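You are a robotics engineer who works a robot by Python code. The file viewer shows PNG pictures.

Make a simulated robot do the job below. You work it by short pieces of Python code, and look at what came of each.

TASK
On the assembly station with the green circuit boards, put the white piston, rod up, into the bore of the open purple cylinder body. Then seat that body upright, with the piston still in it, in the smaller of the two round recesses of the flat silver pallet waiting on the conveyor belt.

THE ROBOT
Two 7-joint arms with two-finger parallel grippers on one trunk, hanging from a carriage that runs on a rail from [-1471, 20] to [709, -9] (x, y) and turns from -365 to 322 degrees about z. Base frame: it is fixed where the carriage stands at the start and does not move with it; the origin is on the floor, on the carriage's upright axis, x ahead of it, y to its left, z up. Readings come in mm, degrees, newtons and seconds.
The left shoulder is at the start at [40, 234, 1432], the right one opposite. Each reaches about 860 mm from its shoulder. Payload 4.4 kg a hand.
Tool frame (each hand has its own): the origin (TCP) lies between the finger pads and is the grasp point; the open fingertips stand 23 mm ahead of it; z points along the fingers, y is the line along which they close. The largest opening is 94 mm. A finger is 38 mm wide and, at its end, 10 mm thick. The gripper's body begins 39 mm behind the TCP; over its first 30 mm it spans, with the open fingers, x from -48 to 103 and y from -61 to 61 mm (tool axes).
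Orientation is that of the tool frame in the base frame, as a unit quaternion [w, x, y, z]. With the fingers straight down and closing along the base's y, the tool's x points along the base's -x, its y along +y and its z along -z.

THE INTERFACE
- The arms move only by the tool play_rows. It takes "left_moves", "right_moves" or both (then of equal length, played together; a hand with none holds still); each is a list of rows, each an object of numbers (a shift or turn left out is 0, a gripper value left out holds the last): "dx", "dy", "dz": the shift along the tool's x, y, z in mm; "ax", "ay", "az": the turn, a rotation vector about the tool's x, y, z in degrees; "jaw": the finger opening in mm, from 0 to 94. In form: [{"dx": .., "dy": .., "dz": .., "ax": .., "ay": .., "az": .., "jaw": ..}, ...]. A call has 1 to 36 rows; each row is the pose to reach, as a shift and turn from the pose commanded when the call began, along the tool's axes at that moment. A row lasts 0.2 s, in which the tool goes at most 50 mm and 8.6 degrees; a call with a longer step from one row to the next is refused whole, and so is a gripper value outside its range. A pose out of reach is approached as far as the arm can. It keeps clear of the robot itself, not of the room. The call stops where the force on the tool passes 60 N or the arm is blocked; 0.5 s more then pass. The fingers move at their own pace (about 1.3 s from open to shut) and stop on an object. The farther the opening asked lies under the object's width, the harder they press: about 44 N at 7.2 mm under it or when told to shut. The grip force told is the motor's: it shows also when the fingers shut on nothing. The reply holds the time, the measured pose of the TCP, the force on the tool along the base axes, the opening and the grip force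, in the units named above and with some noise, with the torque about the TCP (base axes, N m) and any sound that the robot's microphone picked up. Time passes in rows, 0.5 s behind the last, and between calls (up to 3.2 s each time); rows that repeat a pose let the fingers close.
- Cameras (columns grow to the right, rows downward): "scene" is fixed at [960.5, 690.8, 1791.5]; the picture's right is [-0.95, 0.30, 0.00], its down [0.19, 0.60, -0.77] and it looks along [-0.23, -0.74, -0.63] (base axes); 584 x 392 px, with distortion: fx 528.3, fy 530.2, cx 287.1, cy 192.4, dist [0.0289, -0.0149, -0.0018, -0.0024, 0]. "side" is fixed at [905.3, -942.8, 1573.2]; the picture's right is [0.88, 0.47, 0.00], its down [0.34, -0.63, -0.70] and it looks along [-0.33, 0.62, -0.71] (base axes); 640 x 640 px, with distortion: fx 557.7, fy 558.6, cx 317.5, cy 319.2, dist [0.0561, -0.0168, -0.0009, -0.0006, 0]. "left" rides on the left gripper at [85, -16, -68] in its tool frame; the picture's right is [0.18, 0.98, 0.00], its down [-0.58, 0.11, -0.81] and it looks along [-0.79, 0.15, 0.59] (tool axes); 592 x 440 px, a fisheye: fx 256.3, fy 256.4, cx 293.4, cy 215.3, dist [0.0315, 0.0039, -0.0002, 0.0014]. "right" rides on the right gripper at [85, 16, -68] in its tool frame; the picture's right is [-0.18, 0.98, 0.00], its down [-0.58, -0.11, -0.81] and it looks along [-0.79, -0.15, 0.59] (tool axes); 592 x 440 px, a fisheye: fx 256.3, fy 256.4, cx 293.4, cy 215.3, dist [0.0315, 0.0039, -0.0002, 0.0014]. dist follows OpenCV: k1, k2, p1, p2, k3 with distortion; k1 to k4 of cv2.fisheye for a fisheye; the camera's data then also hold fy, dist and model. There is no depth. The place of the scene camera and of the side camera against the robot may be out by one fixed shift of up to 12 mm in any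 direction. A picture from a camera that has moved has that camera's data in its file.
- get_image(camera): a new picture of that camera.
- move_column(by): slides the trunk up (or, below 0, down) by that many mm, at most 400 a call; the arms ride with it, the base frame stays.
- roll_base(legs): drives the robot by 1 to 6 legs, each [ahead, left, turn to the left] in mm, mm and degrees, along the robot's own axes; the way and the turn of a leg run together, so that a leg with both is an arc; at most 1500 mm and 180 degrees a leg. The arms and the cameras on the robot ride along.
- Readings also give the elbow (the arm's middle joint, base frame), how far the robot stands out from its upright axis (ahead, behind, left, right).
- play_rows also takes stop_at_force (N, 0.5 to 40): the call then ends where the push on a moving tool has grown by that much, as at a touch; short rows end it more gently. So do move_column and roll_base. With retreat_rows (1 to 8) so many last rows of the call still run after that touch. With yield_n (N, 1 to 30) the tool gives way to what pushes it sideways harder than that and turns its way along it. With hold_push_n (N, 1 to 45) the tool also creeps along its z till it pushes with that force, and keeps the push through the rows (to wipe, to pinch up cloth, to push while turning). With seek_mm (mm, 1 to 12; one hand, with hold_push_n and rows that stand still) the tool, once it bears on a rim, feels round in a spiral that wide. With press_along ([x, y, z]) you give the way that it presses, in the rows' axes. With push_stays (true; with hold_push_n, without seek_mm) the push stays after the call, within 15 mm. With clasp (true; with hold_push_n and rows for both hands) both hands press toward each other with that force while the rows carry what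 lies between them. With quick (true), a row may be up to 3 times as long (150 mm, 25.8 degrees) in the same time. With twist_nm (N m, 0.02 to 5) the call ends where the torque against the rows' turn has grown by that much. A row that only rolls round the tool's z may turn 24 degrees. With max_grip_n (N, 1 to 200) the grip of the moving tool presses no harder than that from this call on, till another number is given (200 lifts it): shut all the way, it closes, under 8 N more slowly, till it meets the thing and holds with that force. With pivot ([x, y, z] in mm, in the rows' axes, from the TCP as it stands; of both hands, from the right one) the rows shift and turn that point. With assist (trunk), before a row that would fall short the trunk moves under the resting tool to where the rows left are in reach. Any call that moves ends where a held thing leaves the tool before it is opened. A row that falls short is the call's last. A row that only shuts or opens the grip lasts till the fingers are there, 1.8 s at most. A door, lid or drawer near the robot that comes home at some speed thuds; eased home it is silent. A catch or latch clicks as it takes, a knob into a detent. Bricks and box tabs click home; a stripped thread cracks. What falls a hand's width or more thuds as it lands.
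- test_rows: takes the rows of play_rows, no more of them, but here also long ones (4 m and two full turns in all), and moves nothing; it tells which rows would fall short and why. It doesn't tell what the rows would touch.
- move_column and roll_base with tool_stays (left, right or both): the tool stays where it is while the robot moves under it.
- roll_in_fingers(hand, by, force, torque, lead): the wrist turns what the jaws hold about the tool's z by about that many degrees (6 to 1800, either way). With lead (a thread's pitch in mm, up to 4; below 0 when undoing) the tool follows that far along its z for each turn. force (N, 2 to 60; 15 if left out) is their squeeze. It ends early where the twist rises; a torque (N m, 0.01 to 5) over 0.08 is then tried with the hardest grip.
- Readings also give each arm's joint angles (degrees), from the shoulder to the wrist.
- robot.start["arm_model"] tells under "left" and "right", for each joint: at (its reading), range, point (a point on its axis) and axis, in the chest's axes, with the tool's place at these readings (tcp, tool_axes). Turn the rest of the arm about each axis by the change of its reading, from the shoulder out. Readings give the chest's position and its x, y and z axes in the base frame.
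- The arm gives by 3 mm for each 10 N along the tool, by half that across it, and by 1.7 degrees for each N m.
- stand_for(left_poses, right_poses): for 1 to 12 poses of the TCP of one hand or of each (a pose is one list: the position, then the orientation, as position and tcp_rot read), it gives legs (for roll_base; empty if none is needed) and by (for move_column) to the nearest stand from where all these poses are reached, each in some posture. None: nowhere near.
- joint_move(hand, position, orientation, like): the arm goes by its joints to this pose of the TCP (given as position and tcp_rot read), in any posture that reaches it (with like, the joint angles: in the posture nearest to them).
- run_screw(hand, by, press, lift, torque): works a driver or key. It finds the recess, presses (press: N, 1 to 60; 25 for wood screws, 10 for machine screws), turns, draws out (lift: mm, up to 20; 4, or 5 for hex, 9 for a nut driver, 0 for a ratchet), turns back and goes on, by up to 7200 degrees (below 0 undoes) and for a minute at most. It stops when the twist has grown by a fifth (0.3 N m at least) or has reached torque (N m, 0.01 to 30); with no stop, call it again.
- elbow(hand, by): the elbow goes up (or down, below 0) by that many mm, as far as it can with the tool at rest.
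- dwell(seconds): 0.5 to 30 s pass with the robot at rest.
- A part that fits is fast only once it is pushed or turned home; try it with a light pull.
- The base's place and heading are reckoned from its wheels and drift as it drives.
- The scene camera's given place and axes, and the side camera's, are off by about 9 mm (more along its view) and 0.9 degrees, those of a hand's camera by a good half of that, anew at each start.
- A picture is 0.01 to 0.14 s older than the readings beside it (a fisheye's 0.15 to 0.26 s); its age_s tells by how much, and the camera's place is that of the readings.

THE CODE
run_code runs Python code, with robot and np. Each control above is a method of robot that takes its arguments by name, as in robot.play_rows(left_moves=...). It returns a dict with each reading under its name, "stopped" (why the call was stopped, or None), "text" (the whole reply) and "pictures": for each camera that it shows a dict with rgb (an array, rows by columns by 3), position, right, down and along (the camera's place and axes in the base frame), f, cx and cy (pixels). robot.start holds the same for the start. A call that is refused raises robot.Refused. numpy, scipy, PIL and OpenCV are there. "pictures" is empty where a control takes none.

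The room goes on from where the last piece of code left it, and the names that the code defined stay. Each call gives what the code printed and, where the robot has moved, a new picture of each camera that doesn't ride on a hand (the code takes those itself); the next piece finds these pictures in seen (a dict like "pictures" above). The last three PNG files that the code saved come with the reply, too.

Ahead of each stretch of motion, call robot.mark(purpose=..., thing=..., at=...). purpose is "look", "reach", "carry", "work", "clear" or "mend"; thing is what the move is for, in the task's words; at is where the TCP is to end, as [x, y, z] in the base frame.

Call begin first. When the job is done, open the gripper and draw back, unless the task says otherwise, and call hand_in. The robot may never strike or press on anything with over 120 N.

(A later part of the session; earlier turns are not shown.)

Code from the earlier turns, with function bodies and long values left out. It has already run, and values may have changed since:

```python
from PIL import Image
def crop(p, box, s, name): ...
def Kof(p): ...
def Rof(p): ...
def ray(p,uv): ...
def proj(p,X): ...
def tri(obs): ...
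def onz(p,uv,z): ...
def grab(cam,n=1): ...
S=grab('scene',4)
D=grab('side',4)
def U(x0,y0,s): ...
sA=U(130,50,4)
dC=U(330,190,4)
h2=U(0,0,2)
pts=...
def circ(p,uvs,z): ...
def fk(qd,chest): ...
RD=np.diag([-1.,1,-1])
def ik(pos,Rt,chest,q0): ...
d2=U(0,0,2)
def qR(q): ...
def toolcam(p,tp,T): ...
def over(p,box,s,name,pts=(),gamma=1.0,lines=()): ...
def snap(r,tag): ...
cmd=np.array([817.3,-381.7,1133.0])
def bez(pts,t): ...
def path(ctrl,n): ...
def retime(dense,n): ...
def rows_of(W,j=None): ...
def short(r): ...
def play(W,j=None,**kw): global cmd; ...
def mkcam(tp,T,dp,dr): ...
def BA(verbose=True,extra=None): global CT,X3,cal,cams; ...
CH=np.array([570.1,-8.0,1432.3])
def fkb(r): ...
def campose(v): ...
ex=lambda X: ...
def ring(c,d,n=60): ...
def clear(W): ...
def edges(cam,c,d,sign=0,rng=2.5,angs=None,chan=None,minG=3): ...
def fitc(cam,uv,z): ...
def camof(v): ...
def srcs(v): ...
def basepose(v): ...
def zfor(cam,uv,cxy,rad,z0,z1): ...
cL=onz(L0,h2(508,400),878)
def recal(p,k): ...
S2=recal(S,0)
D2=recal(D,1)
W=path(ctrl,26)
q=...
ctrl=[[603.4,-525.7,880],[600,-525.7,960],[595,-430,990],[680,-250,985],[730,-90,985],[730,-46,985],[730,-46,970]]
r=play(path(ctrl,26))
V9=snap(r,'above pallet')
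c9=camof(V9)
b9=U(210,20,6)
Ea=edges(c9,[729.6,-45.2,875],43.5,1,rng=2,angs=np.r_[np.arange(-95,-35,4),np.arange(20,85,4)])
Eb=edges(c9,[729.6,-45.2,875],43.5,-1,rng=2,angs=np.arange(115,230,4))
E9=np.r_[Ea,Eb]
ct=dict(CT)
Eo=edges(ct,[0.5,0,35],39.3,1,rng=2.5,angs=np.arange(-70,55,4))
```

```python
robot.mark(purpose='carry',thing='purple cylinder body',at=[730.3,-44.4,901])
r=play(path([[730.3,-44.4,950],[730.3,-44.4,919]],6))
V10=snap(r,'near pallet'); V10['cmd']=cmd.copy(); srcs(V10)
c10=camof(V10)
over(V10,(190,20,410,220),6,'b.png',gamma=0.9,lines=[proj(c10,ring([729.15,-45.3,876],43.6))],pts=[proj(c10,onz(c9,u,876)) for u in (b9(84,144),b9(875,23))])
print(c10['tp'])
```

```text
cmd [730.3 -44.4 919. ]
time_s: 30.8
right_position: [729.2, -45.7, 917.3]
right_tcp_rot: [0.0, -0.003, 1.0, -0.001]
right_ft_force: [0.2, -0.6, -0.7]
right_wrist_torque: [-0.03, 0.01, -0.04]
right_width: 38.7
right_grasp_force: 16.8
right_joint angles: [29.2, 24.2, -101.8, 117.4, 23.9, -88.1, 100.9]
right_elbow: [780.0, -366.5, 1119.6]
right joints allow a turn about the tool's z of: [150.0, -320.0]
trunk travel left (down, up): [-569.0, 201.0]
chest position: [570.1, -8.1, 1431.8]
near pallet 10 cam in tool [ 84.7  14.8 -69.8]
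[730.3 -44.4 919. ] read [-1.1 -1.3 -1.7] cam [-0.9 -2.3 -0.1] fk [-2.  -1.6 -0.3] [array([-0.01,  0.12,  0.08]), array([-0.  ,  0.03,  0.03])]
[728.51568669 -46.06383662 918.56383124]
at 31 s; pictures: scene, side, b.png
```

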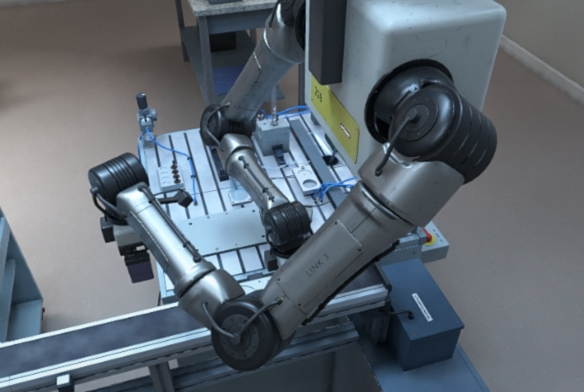

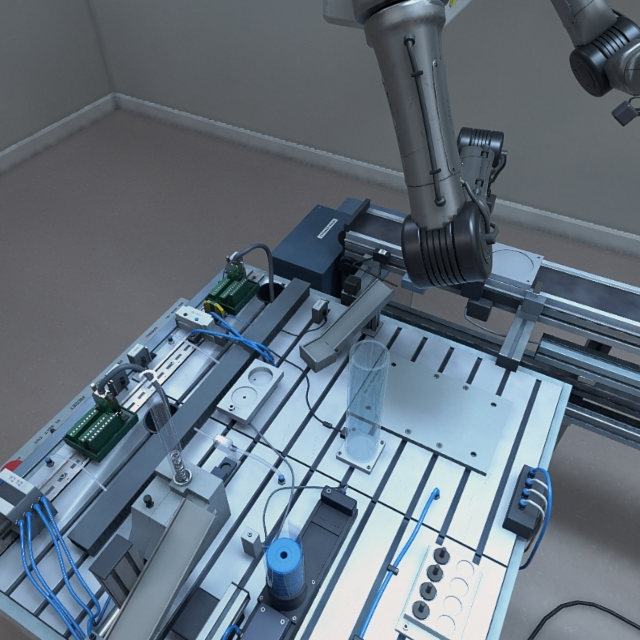

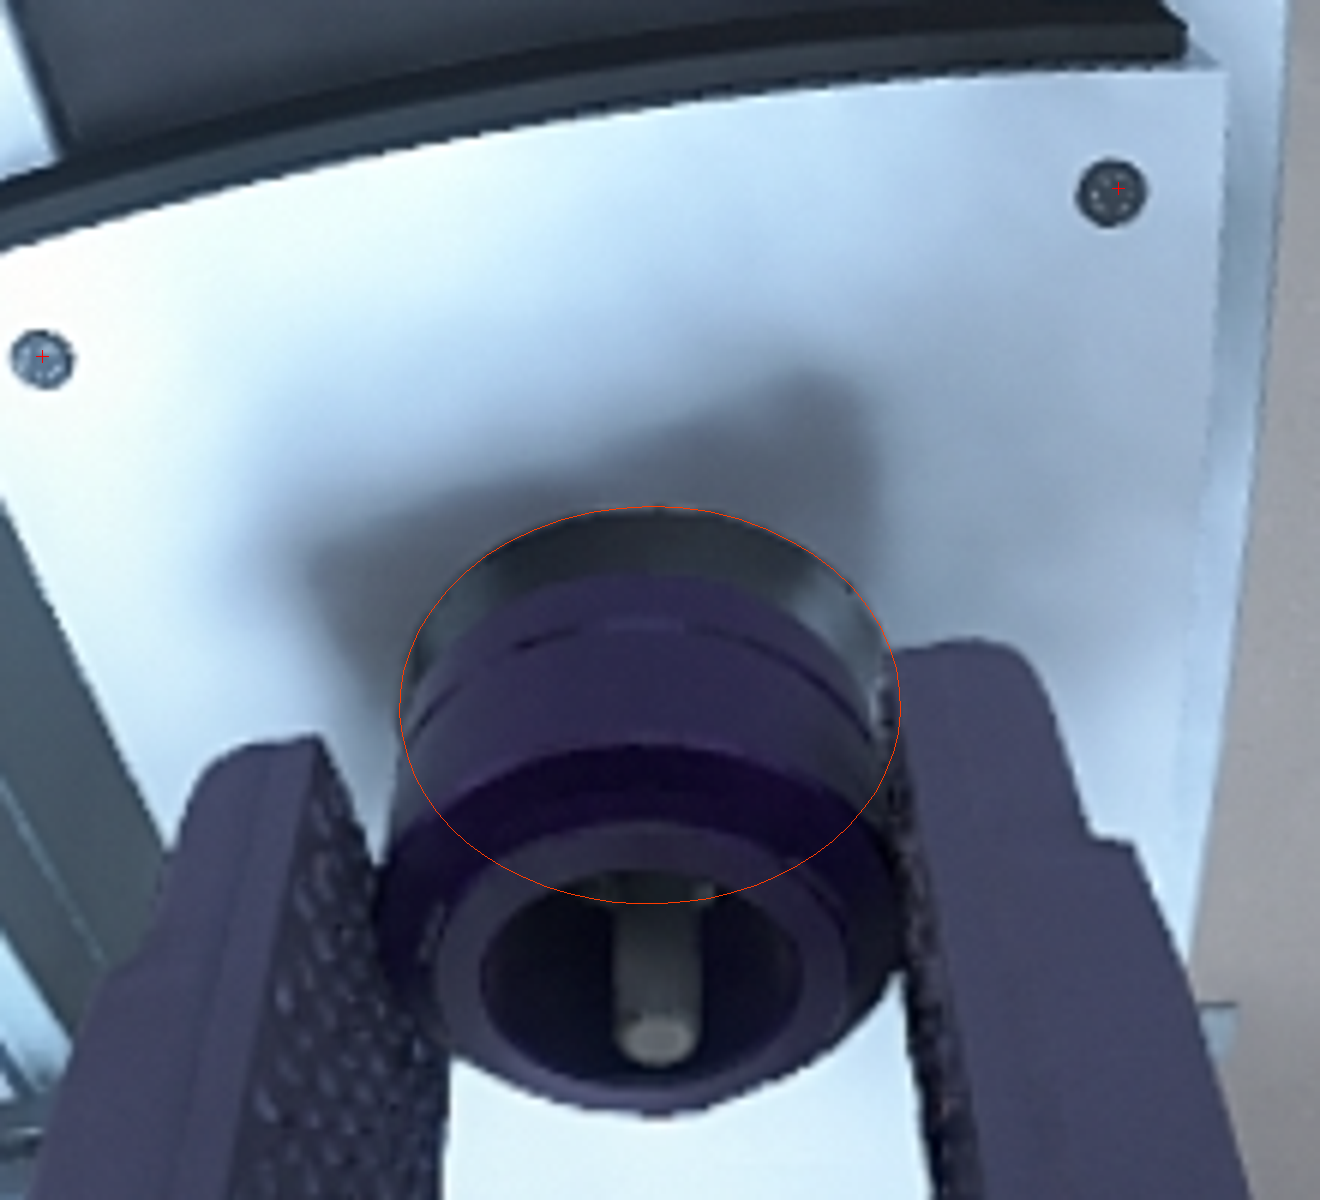

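```python
robot.mark(purpose='carry',thing='purple cylinder body',at=[731.3,-43.9,900.5])
zs=[917,913.5,910,906.5,904,902.3,901.2,900.3,899.5,898.8,898.2]
W=[np.array([731.3 if i else 730.9,-43.9 if i else -44.1,z]) for i,z in enumerate(zs)]
r=play(W,stop_at_force=3)
V11=snap(r,'seated'); V11['cmd']=cmd.copy(); srcs(V11)
c11=camof(V11); print(c11['tp'])
over(V11,(190,40,410,220),6,'b.png',gamma=0.8,pts=[proj(c11,onz(c9,u,876)) for u in (b9(84,144),b9(875,23))])
```

```text
cmd [732.1 -44.9 903.8]
time_s: 32.6
right_position: [732.1, -44.9, 903.8]
right_tcp_rot: [0.0, -0.003, 1.0, 0.0]
right_ft_force: [0.2, 0.4, -0.1]
right_wrist_torque: [0.02, -0.02, 0.04]
right_width: 38.7
right_grasp_force: 16.7
right_joint angles: [29.3, 23.8, -102.6, 114.8, 23.7, -85.8, 100.6]
right_elbow: [781.5, -363.9, 1118.8]
right joints allow a turn about the tool's z of: [150.0, -310.0]
trunk travel left (down, up): [-569.0, 201.0]
chest position: [570.1, -8.1, 1431.8]
stopped in row 7 (right hand): the force on the tool changed by as much as was asked; the commanded pose now lies on the row's line, as far along as the tool got
seated 11 cam in tool [ 85.9  15.5 -69.1]
[732.1 -44.9 903.8] read [0. 0. 0.] cam [-0.9 -0.1  1.1] fk [-1.7 -0.5  1. ] [array([0.1 , 0.01, 0.17]), array([-0.04, -0.01,  0.13])]
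[730.67705497 -45.33693613 904.67201094]
at 33 s; pictures: scene, side, b.png
```

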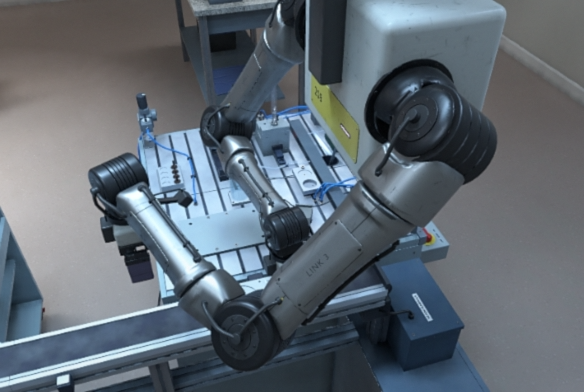

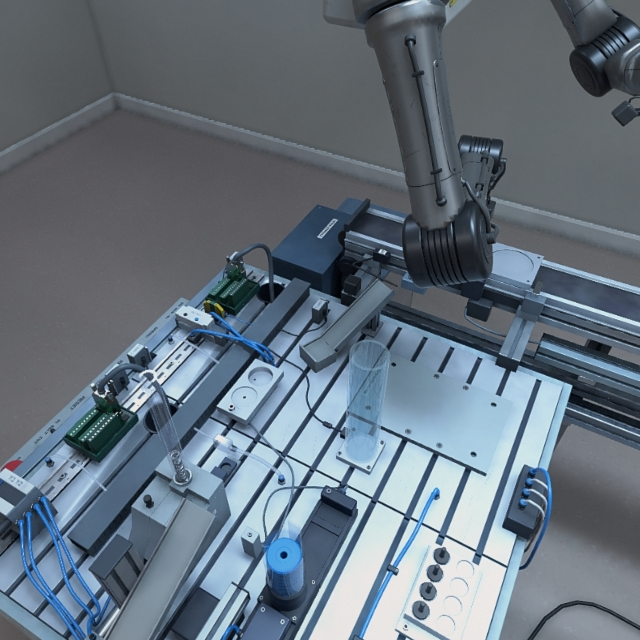

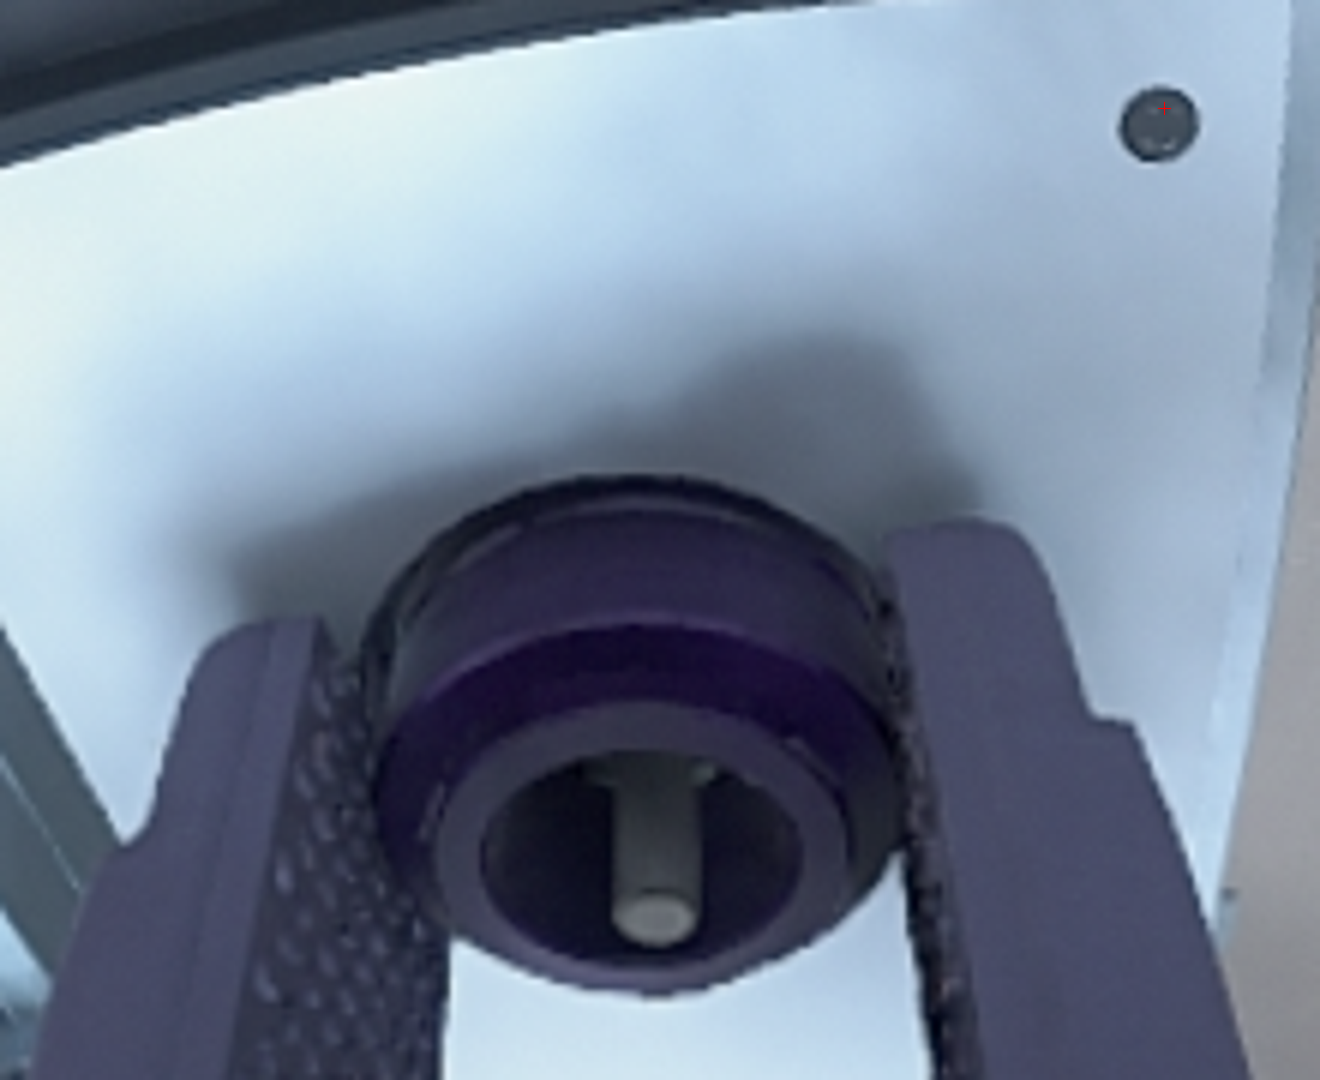

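```python
def blob(v,uv,rad=9):
    g=v['rgb'].astype(float).mean(2); uv=np.array(uv,float)
    for i in range(3):
        Y,X=np.mgrid[:g.shape[0],:g.shape[1]]; d=np.hypot(X-uv[0],Y-uv[1]); bg=np.median(g[(d>rad)&(d<rad+2)]); fg=np.median(g[d<3])
        w=np.clip((bg-g)/(bg-fg)*2-.5,0,1)*(d<rad); w[d<3]=1; uv=np.array([(w*X).sum(),(w*Y).sum()])/w.sum()
    return uv
H=[onz(c9,u,876) for u in (b9(84,144),b9(875,23))]
hs=[[blob(c,proj(c,h),rr) for h in H] for c,rr in((c9,6),(c10,8),(c11,9))]
for z in (874,876,878):
    for c,h in zip((c9,c10,c11),hs):
        X=onz(c,h,z); print(z,X[:,:2].round(1).tolist(),np.linalg.norm(X[0]-X[1]).round(2))
Ef=edges(c9,[729.15,-45.3,867],43.2,-1,rng=2.5,angs=np.arange(-65,50,4))
for z in (865,866,867,868,869): print('floor',z,fitc(c9,Ef,z),np.median(np.linalg.norm(onz(c9,Ef,z)[:,:2]-[729.15,-45.3],axis=1))*2)
over(V9,(255,55,345,125),14,'a.png',lines=[proj(c9,ring([729.15,-45.3,z],43.6)) for z in (876,868)])
```

```text
874 [[684.8, -84.6], [685.9, -5.0]] 79.66
874 [[685.3, -84.9], [686.5, -5.3]] 79.65
874 [[686.3, -86.3], [687.4, -5.1]] 81.26
876 [[684.4, -84.0], [685.4, -5.3]] 78.67
876 [[684.6, -84.0], [685.8, -5.8]] 78.2
876 [[685.6, -85.2], [686.6, -5.6]] 79.57
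878 [[683.9, -83.4], [684.9, -5.7]] 77.69
878 [[683.9, -83.0], [685.1, -6.3]] 76.75
878 [[684.8, -84.1], [685.8, -6.2]] 77.87
floor 865 (array([729.98, -45.34,  43.68]), 29, 0.05) 45.11070257523342
floor 866 (array([729.5 , -45.28,  43.43]), 29, 0.05) 44.00963112307852
floor 867 (array([729.02, -45.22,  43.17]), 29, 0.05) 43.022921252425355
floor 868 (array([728.54, -45.15,  42.91]), 29, 0.05) 41.899450959569904
floor 869 (array([728.06, -45.09,  42.66]), 29, 0.05) 40.83196767793883
at 33 s; pictures: a.png
```

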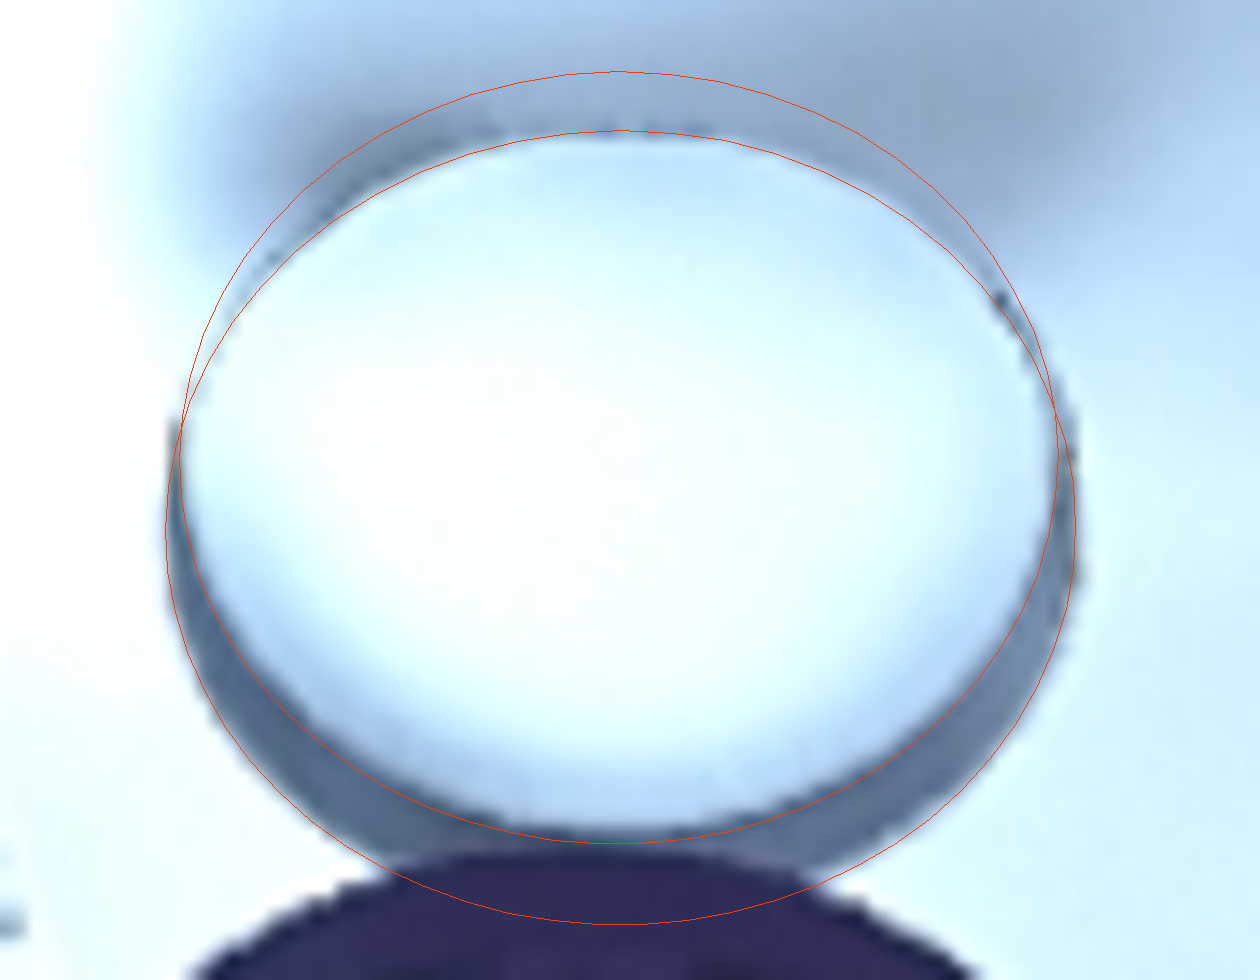

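```python
robot.mark(purpose='clear',thing='purple cylinder body',at=[732,-45,990])
W=[cmd.copy()]+list(path([[cmd[0],cmd[1],990]],8))
r=play(W,[58]*len(W))
V12=snap(r,'clear'); V12['cmd']=cmd.copy(); srcs(V12)
c12=camof(V12)
crop(V12,(0,0,592,440),2,'a.png')
over(V12,(245,35,345,135),10,'b.png',gamma=0.7)
```

```text
cmd [732.1 -44.9 990. ]
time_s: 35.4
right_position: [732.2, -42.9, 990.1]
right_tcp_rot: [0.0, -0.003, 1.0, 0.0]
right_ft_force: [-0.7, -0.7, -0.1]
right_wrist_torque: [0.01, 0.04, -0.01]
right_width: 57.8
right_grasp_force: 0.1
right_joint angles: [32.6, 23.6, -99.1, 128.6, 28.9, -99.0, 104.4]
right_elbow: [801.9, -357.9, 1128.4]
right joints allow a turn about the tool's z of: [150.0, -330.0]
trunk travel left (down, up): [-569.0, 201.0]
chest position: [570.1, -8.1, 1432.0]
clear 12 cam in tool [ 86.   16.  -69.8]
[732.1 -44.9 990. ] read [0.1 2.  0.1] cam [-1.   2.   1.8] fk [-0.5  1.1  1.5] [array([0.02, 0.06, 0.  ]), array([-0.07, -0.1 , -0.  ])]
at 35 s; pictures: scene, side, a.png, b.png
```

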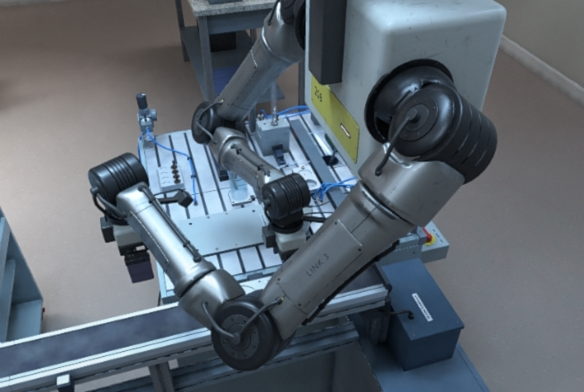

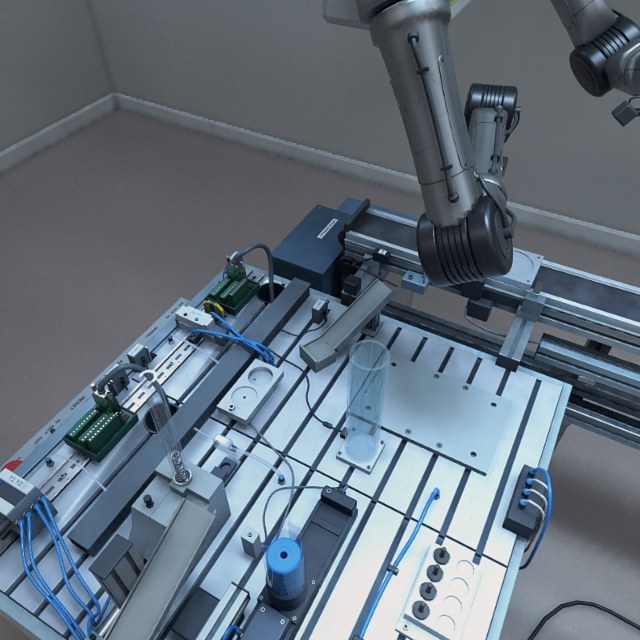

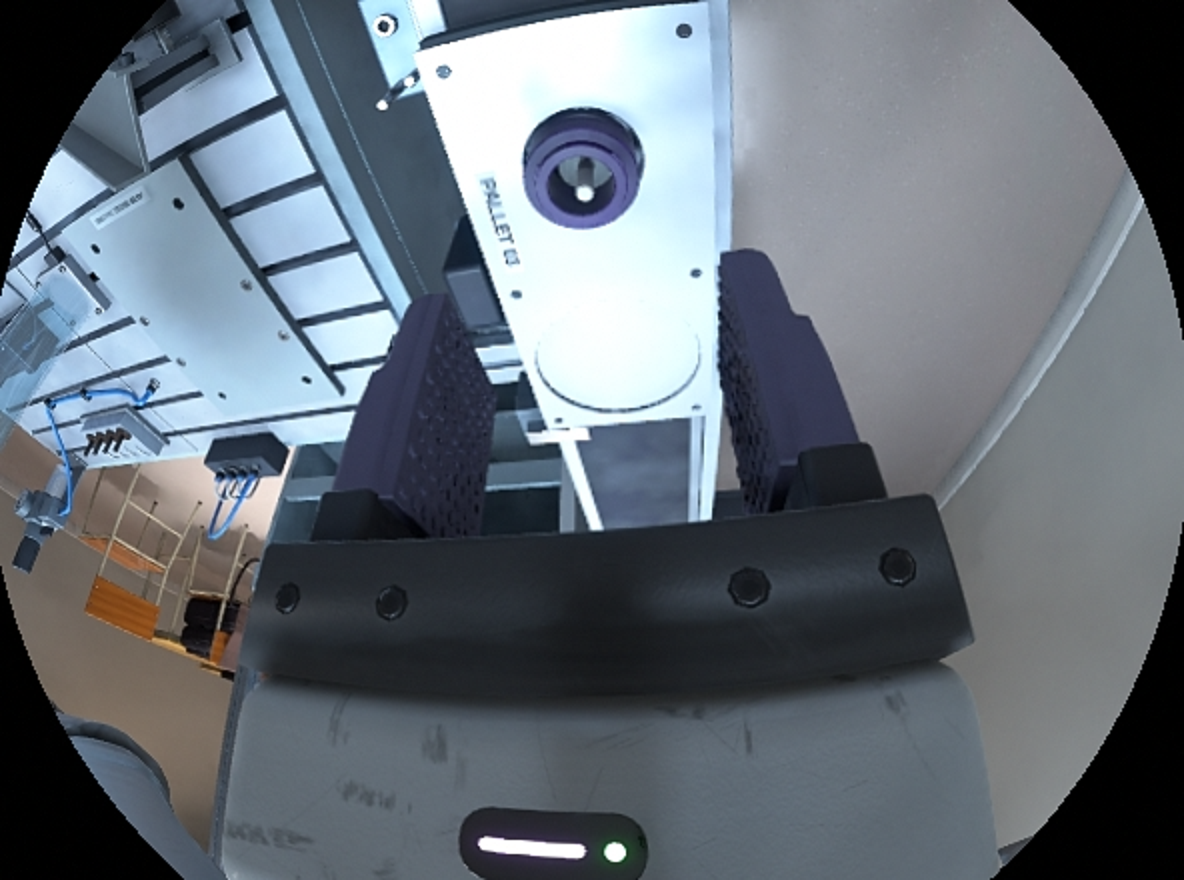

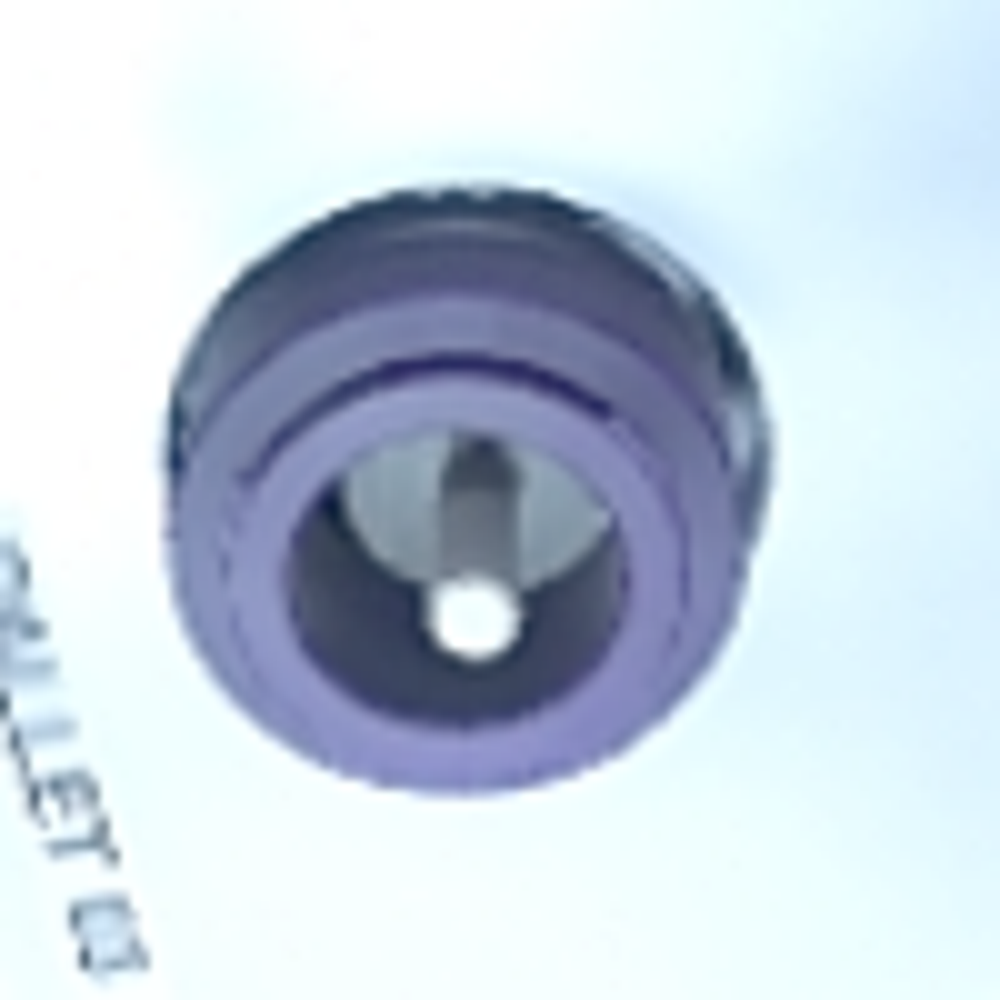

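```python
b12=U(245,35,10)
print('recess',circ(c12,[b12(162,450),b12(240,270),b12(470,182),b12(690,270),b12(777,450)],876))
for z in (890,892,894,896,901): print(z,circ(c12,[b12(283,580),b12(460,428),b12(637,575),b12(462,733)],z)[:2],circ(c12,[b12(166,550),b12(250,715),b12(460,800),b12(670,710),b12(753,545),b12(460,288)],z-5)[:2])
print(onz(c12,[h2(444,71),h2(684,31)],876))
a=D['rgb'].astype(float); b=seen['side']['rgb'].astype(float); b*=a[330:].mean((0,1))/b[330:].mean((0,1))
Image.fromarray(np.clip(np.abs(a-b)*3,0,255).astype(np.uint8)).resize((1100,1100)).save('a.png')
```

```text
recess (array([731.4 , -46.98]), np.float64(45.23), array([-0.08,  0.11,  0.02, -0.15,  0.1 ]))
890 (array([733.98, -47.87]), np.float64(24.6)) (array([734.01, -48.09]), np.float64(41.54))
892 (array([732.98, -47.67]), np.float64(24.31)) (array([733.03, -47.88]), np.float64(41.06))
894 (array([731.98, -47.46]), np.float64(24.01)) (array([732.06, -47.68]), np.float64(40.57))
896 (array([730.98, -47.25]), np.float64(23.71)) (array([731.08, -47.47]), np.float64(40.09))
901 (array([728.47, -46.72]), np.float64(22.98)) (array([728.65, -46.96]), np.float64(38.88))
[[685.7451758  -86.21003221 876.        ]
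 [687.01314994  -6.27962558 876.        ]]
at 35 s; pictures: a.png
```

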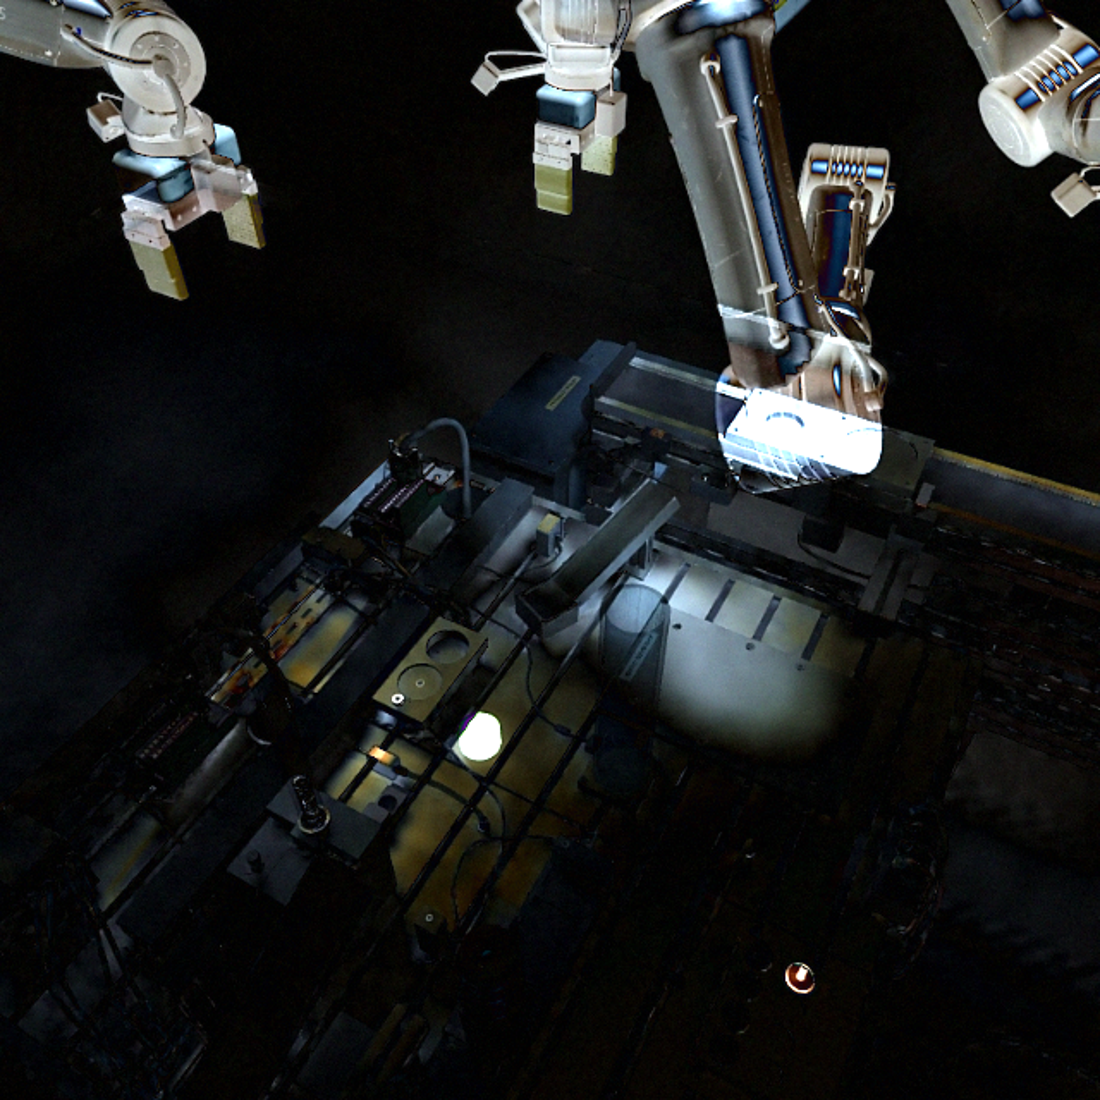

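Request:
hand_in()

```text
Handed in.
```

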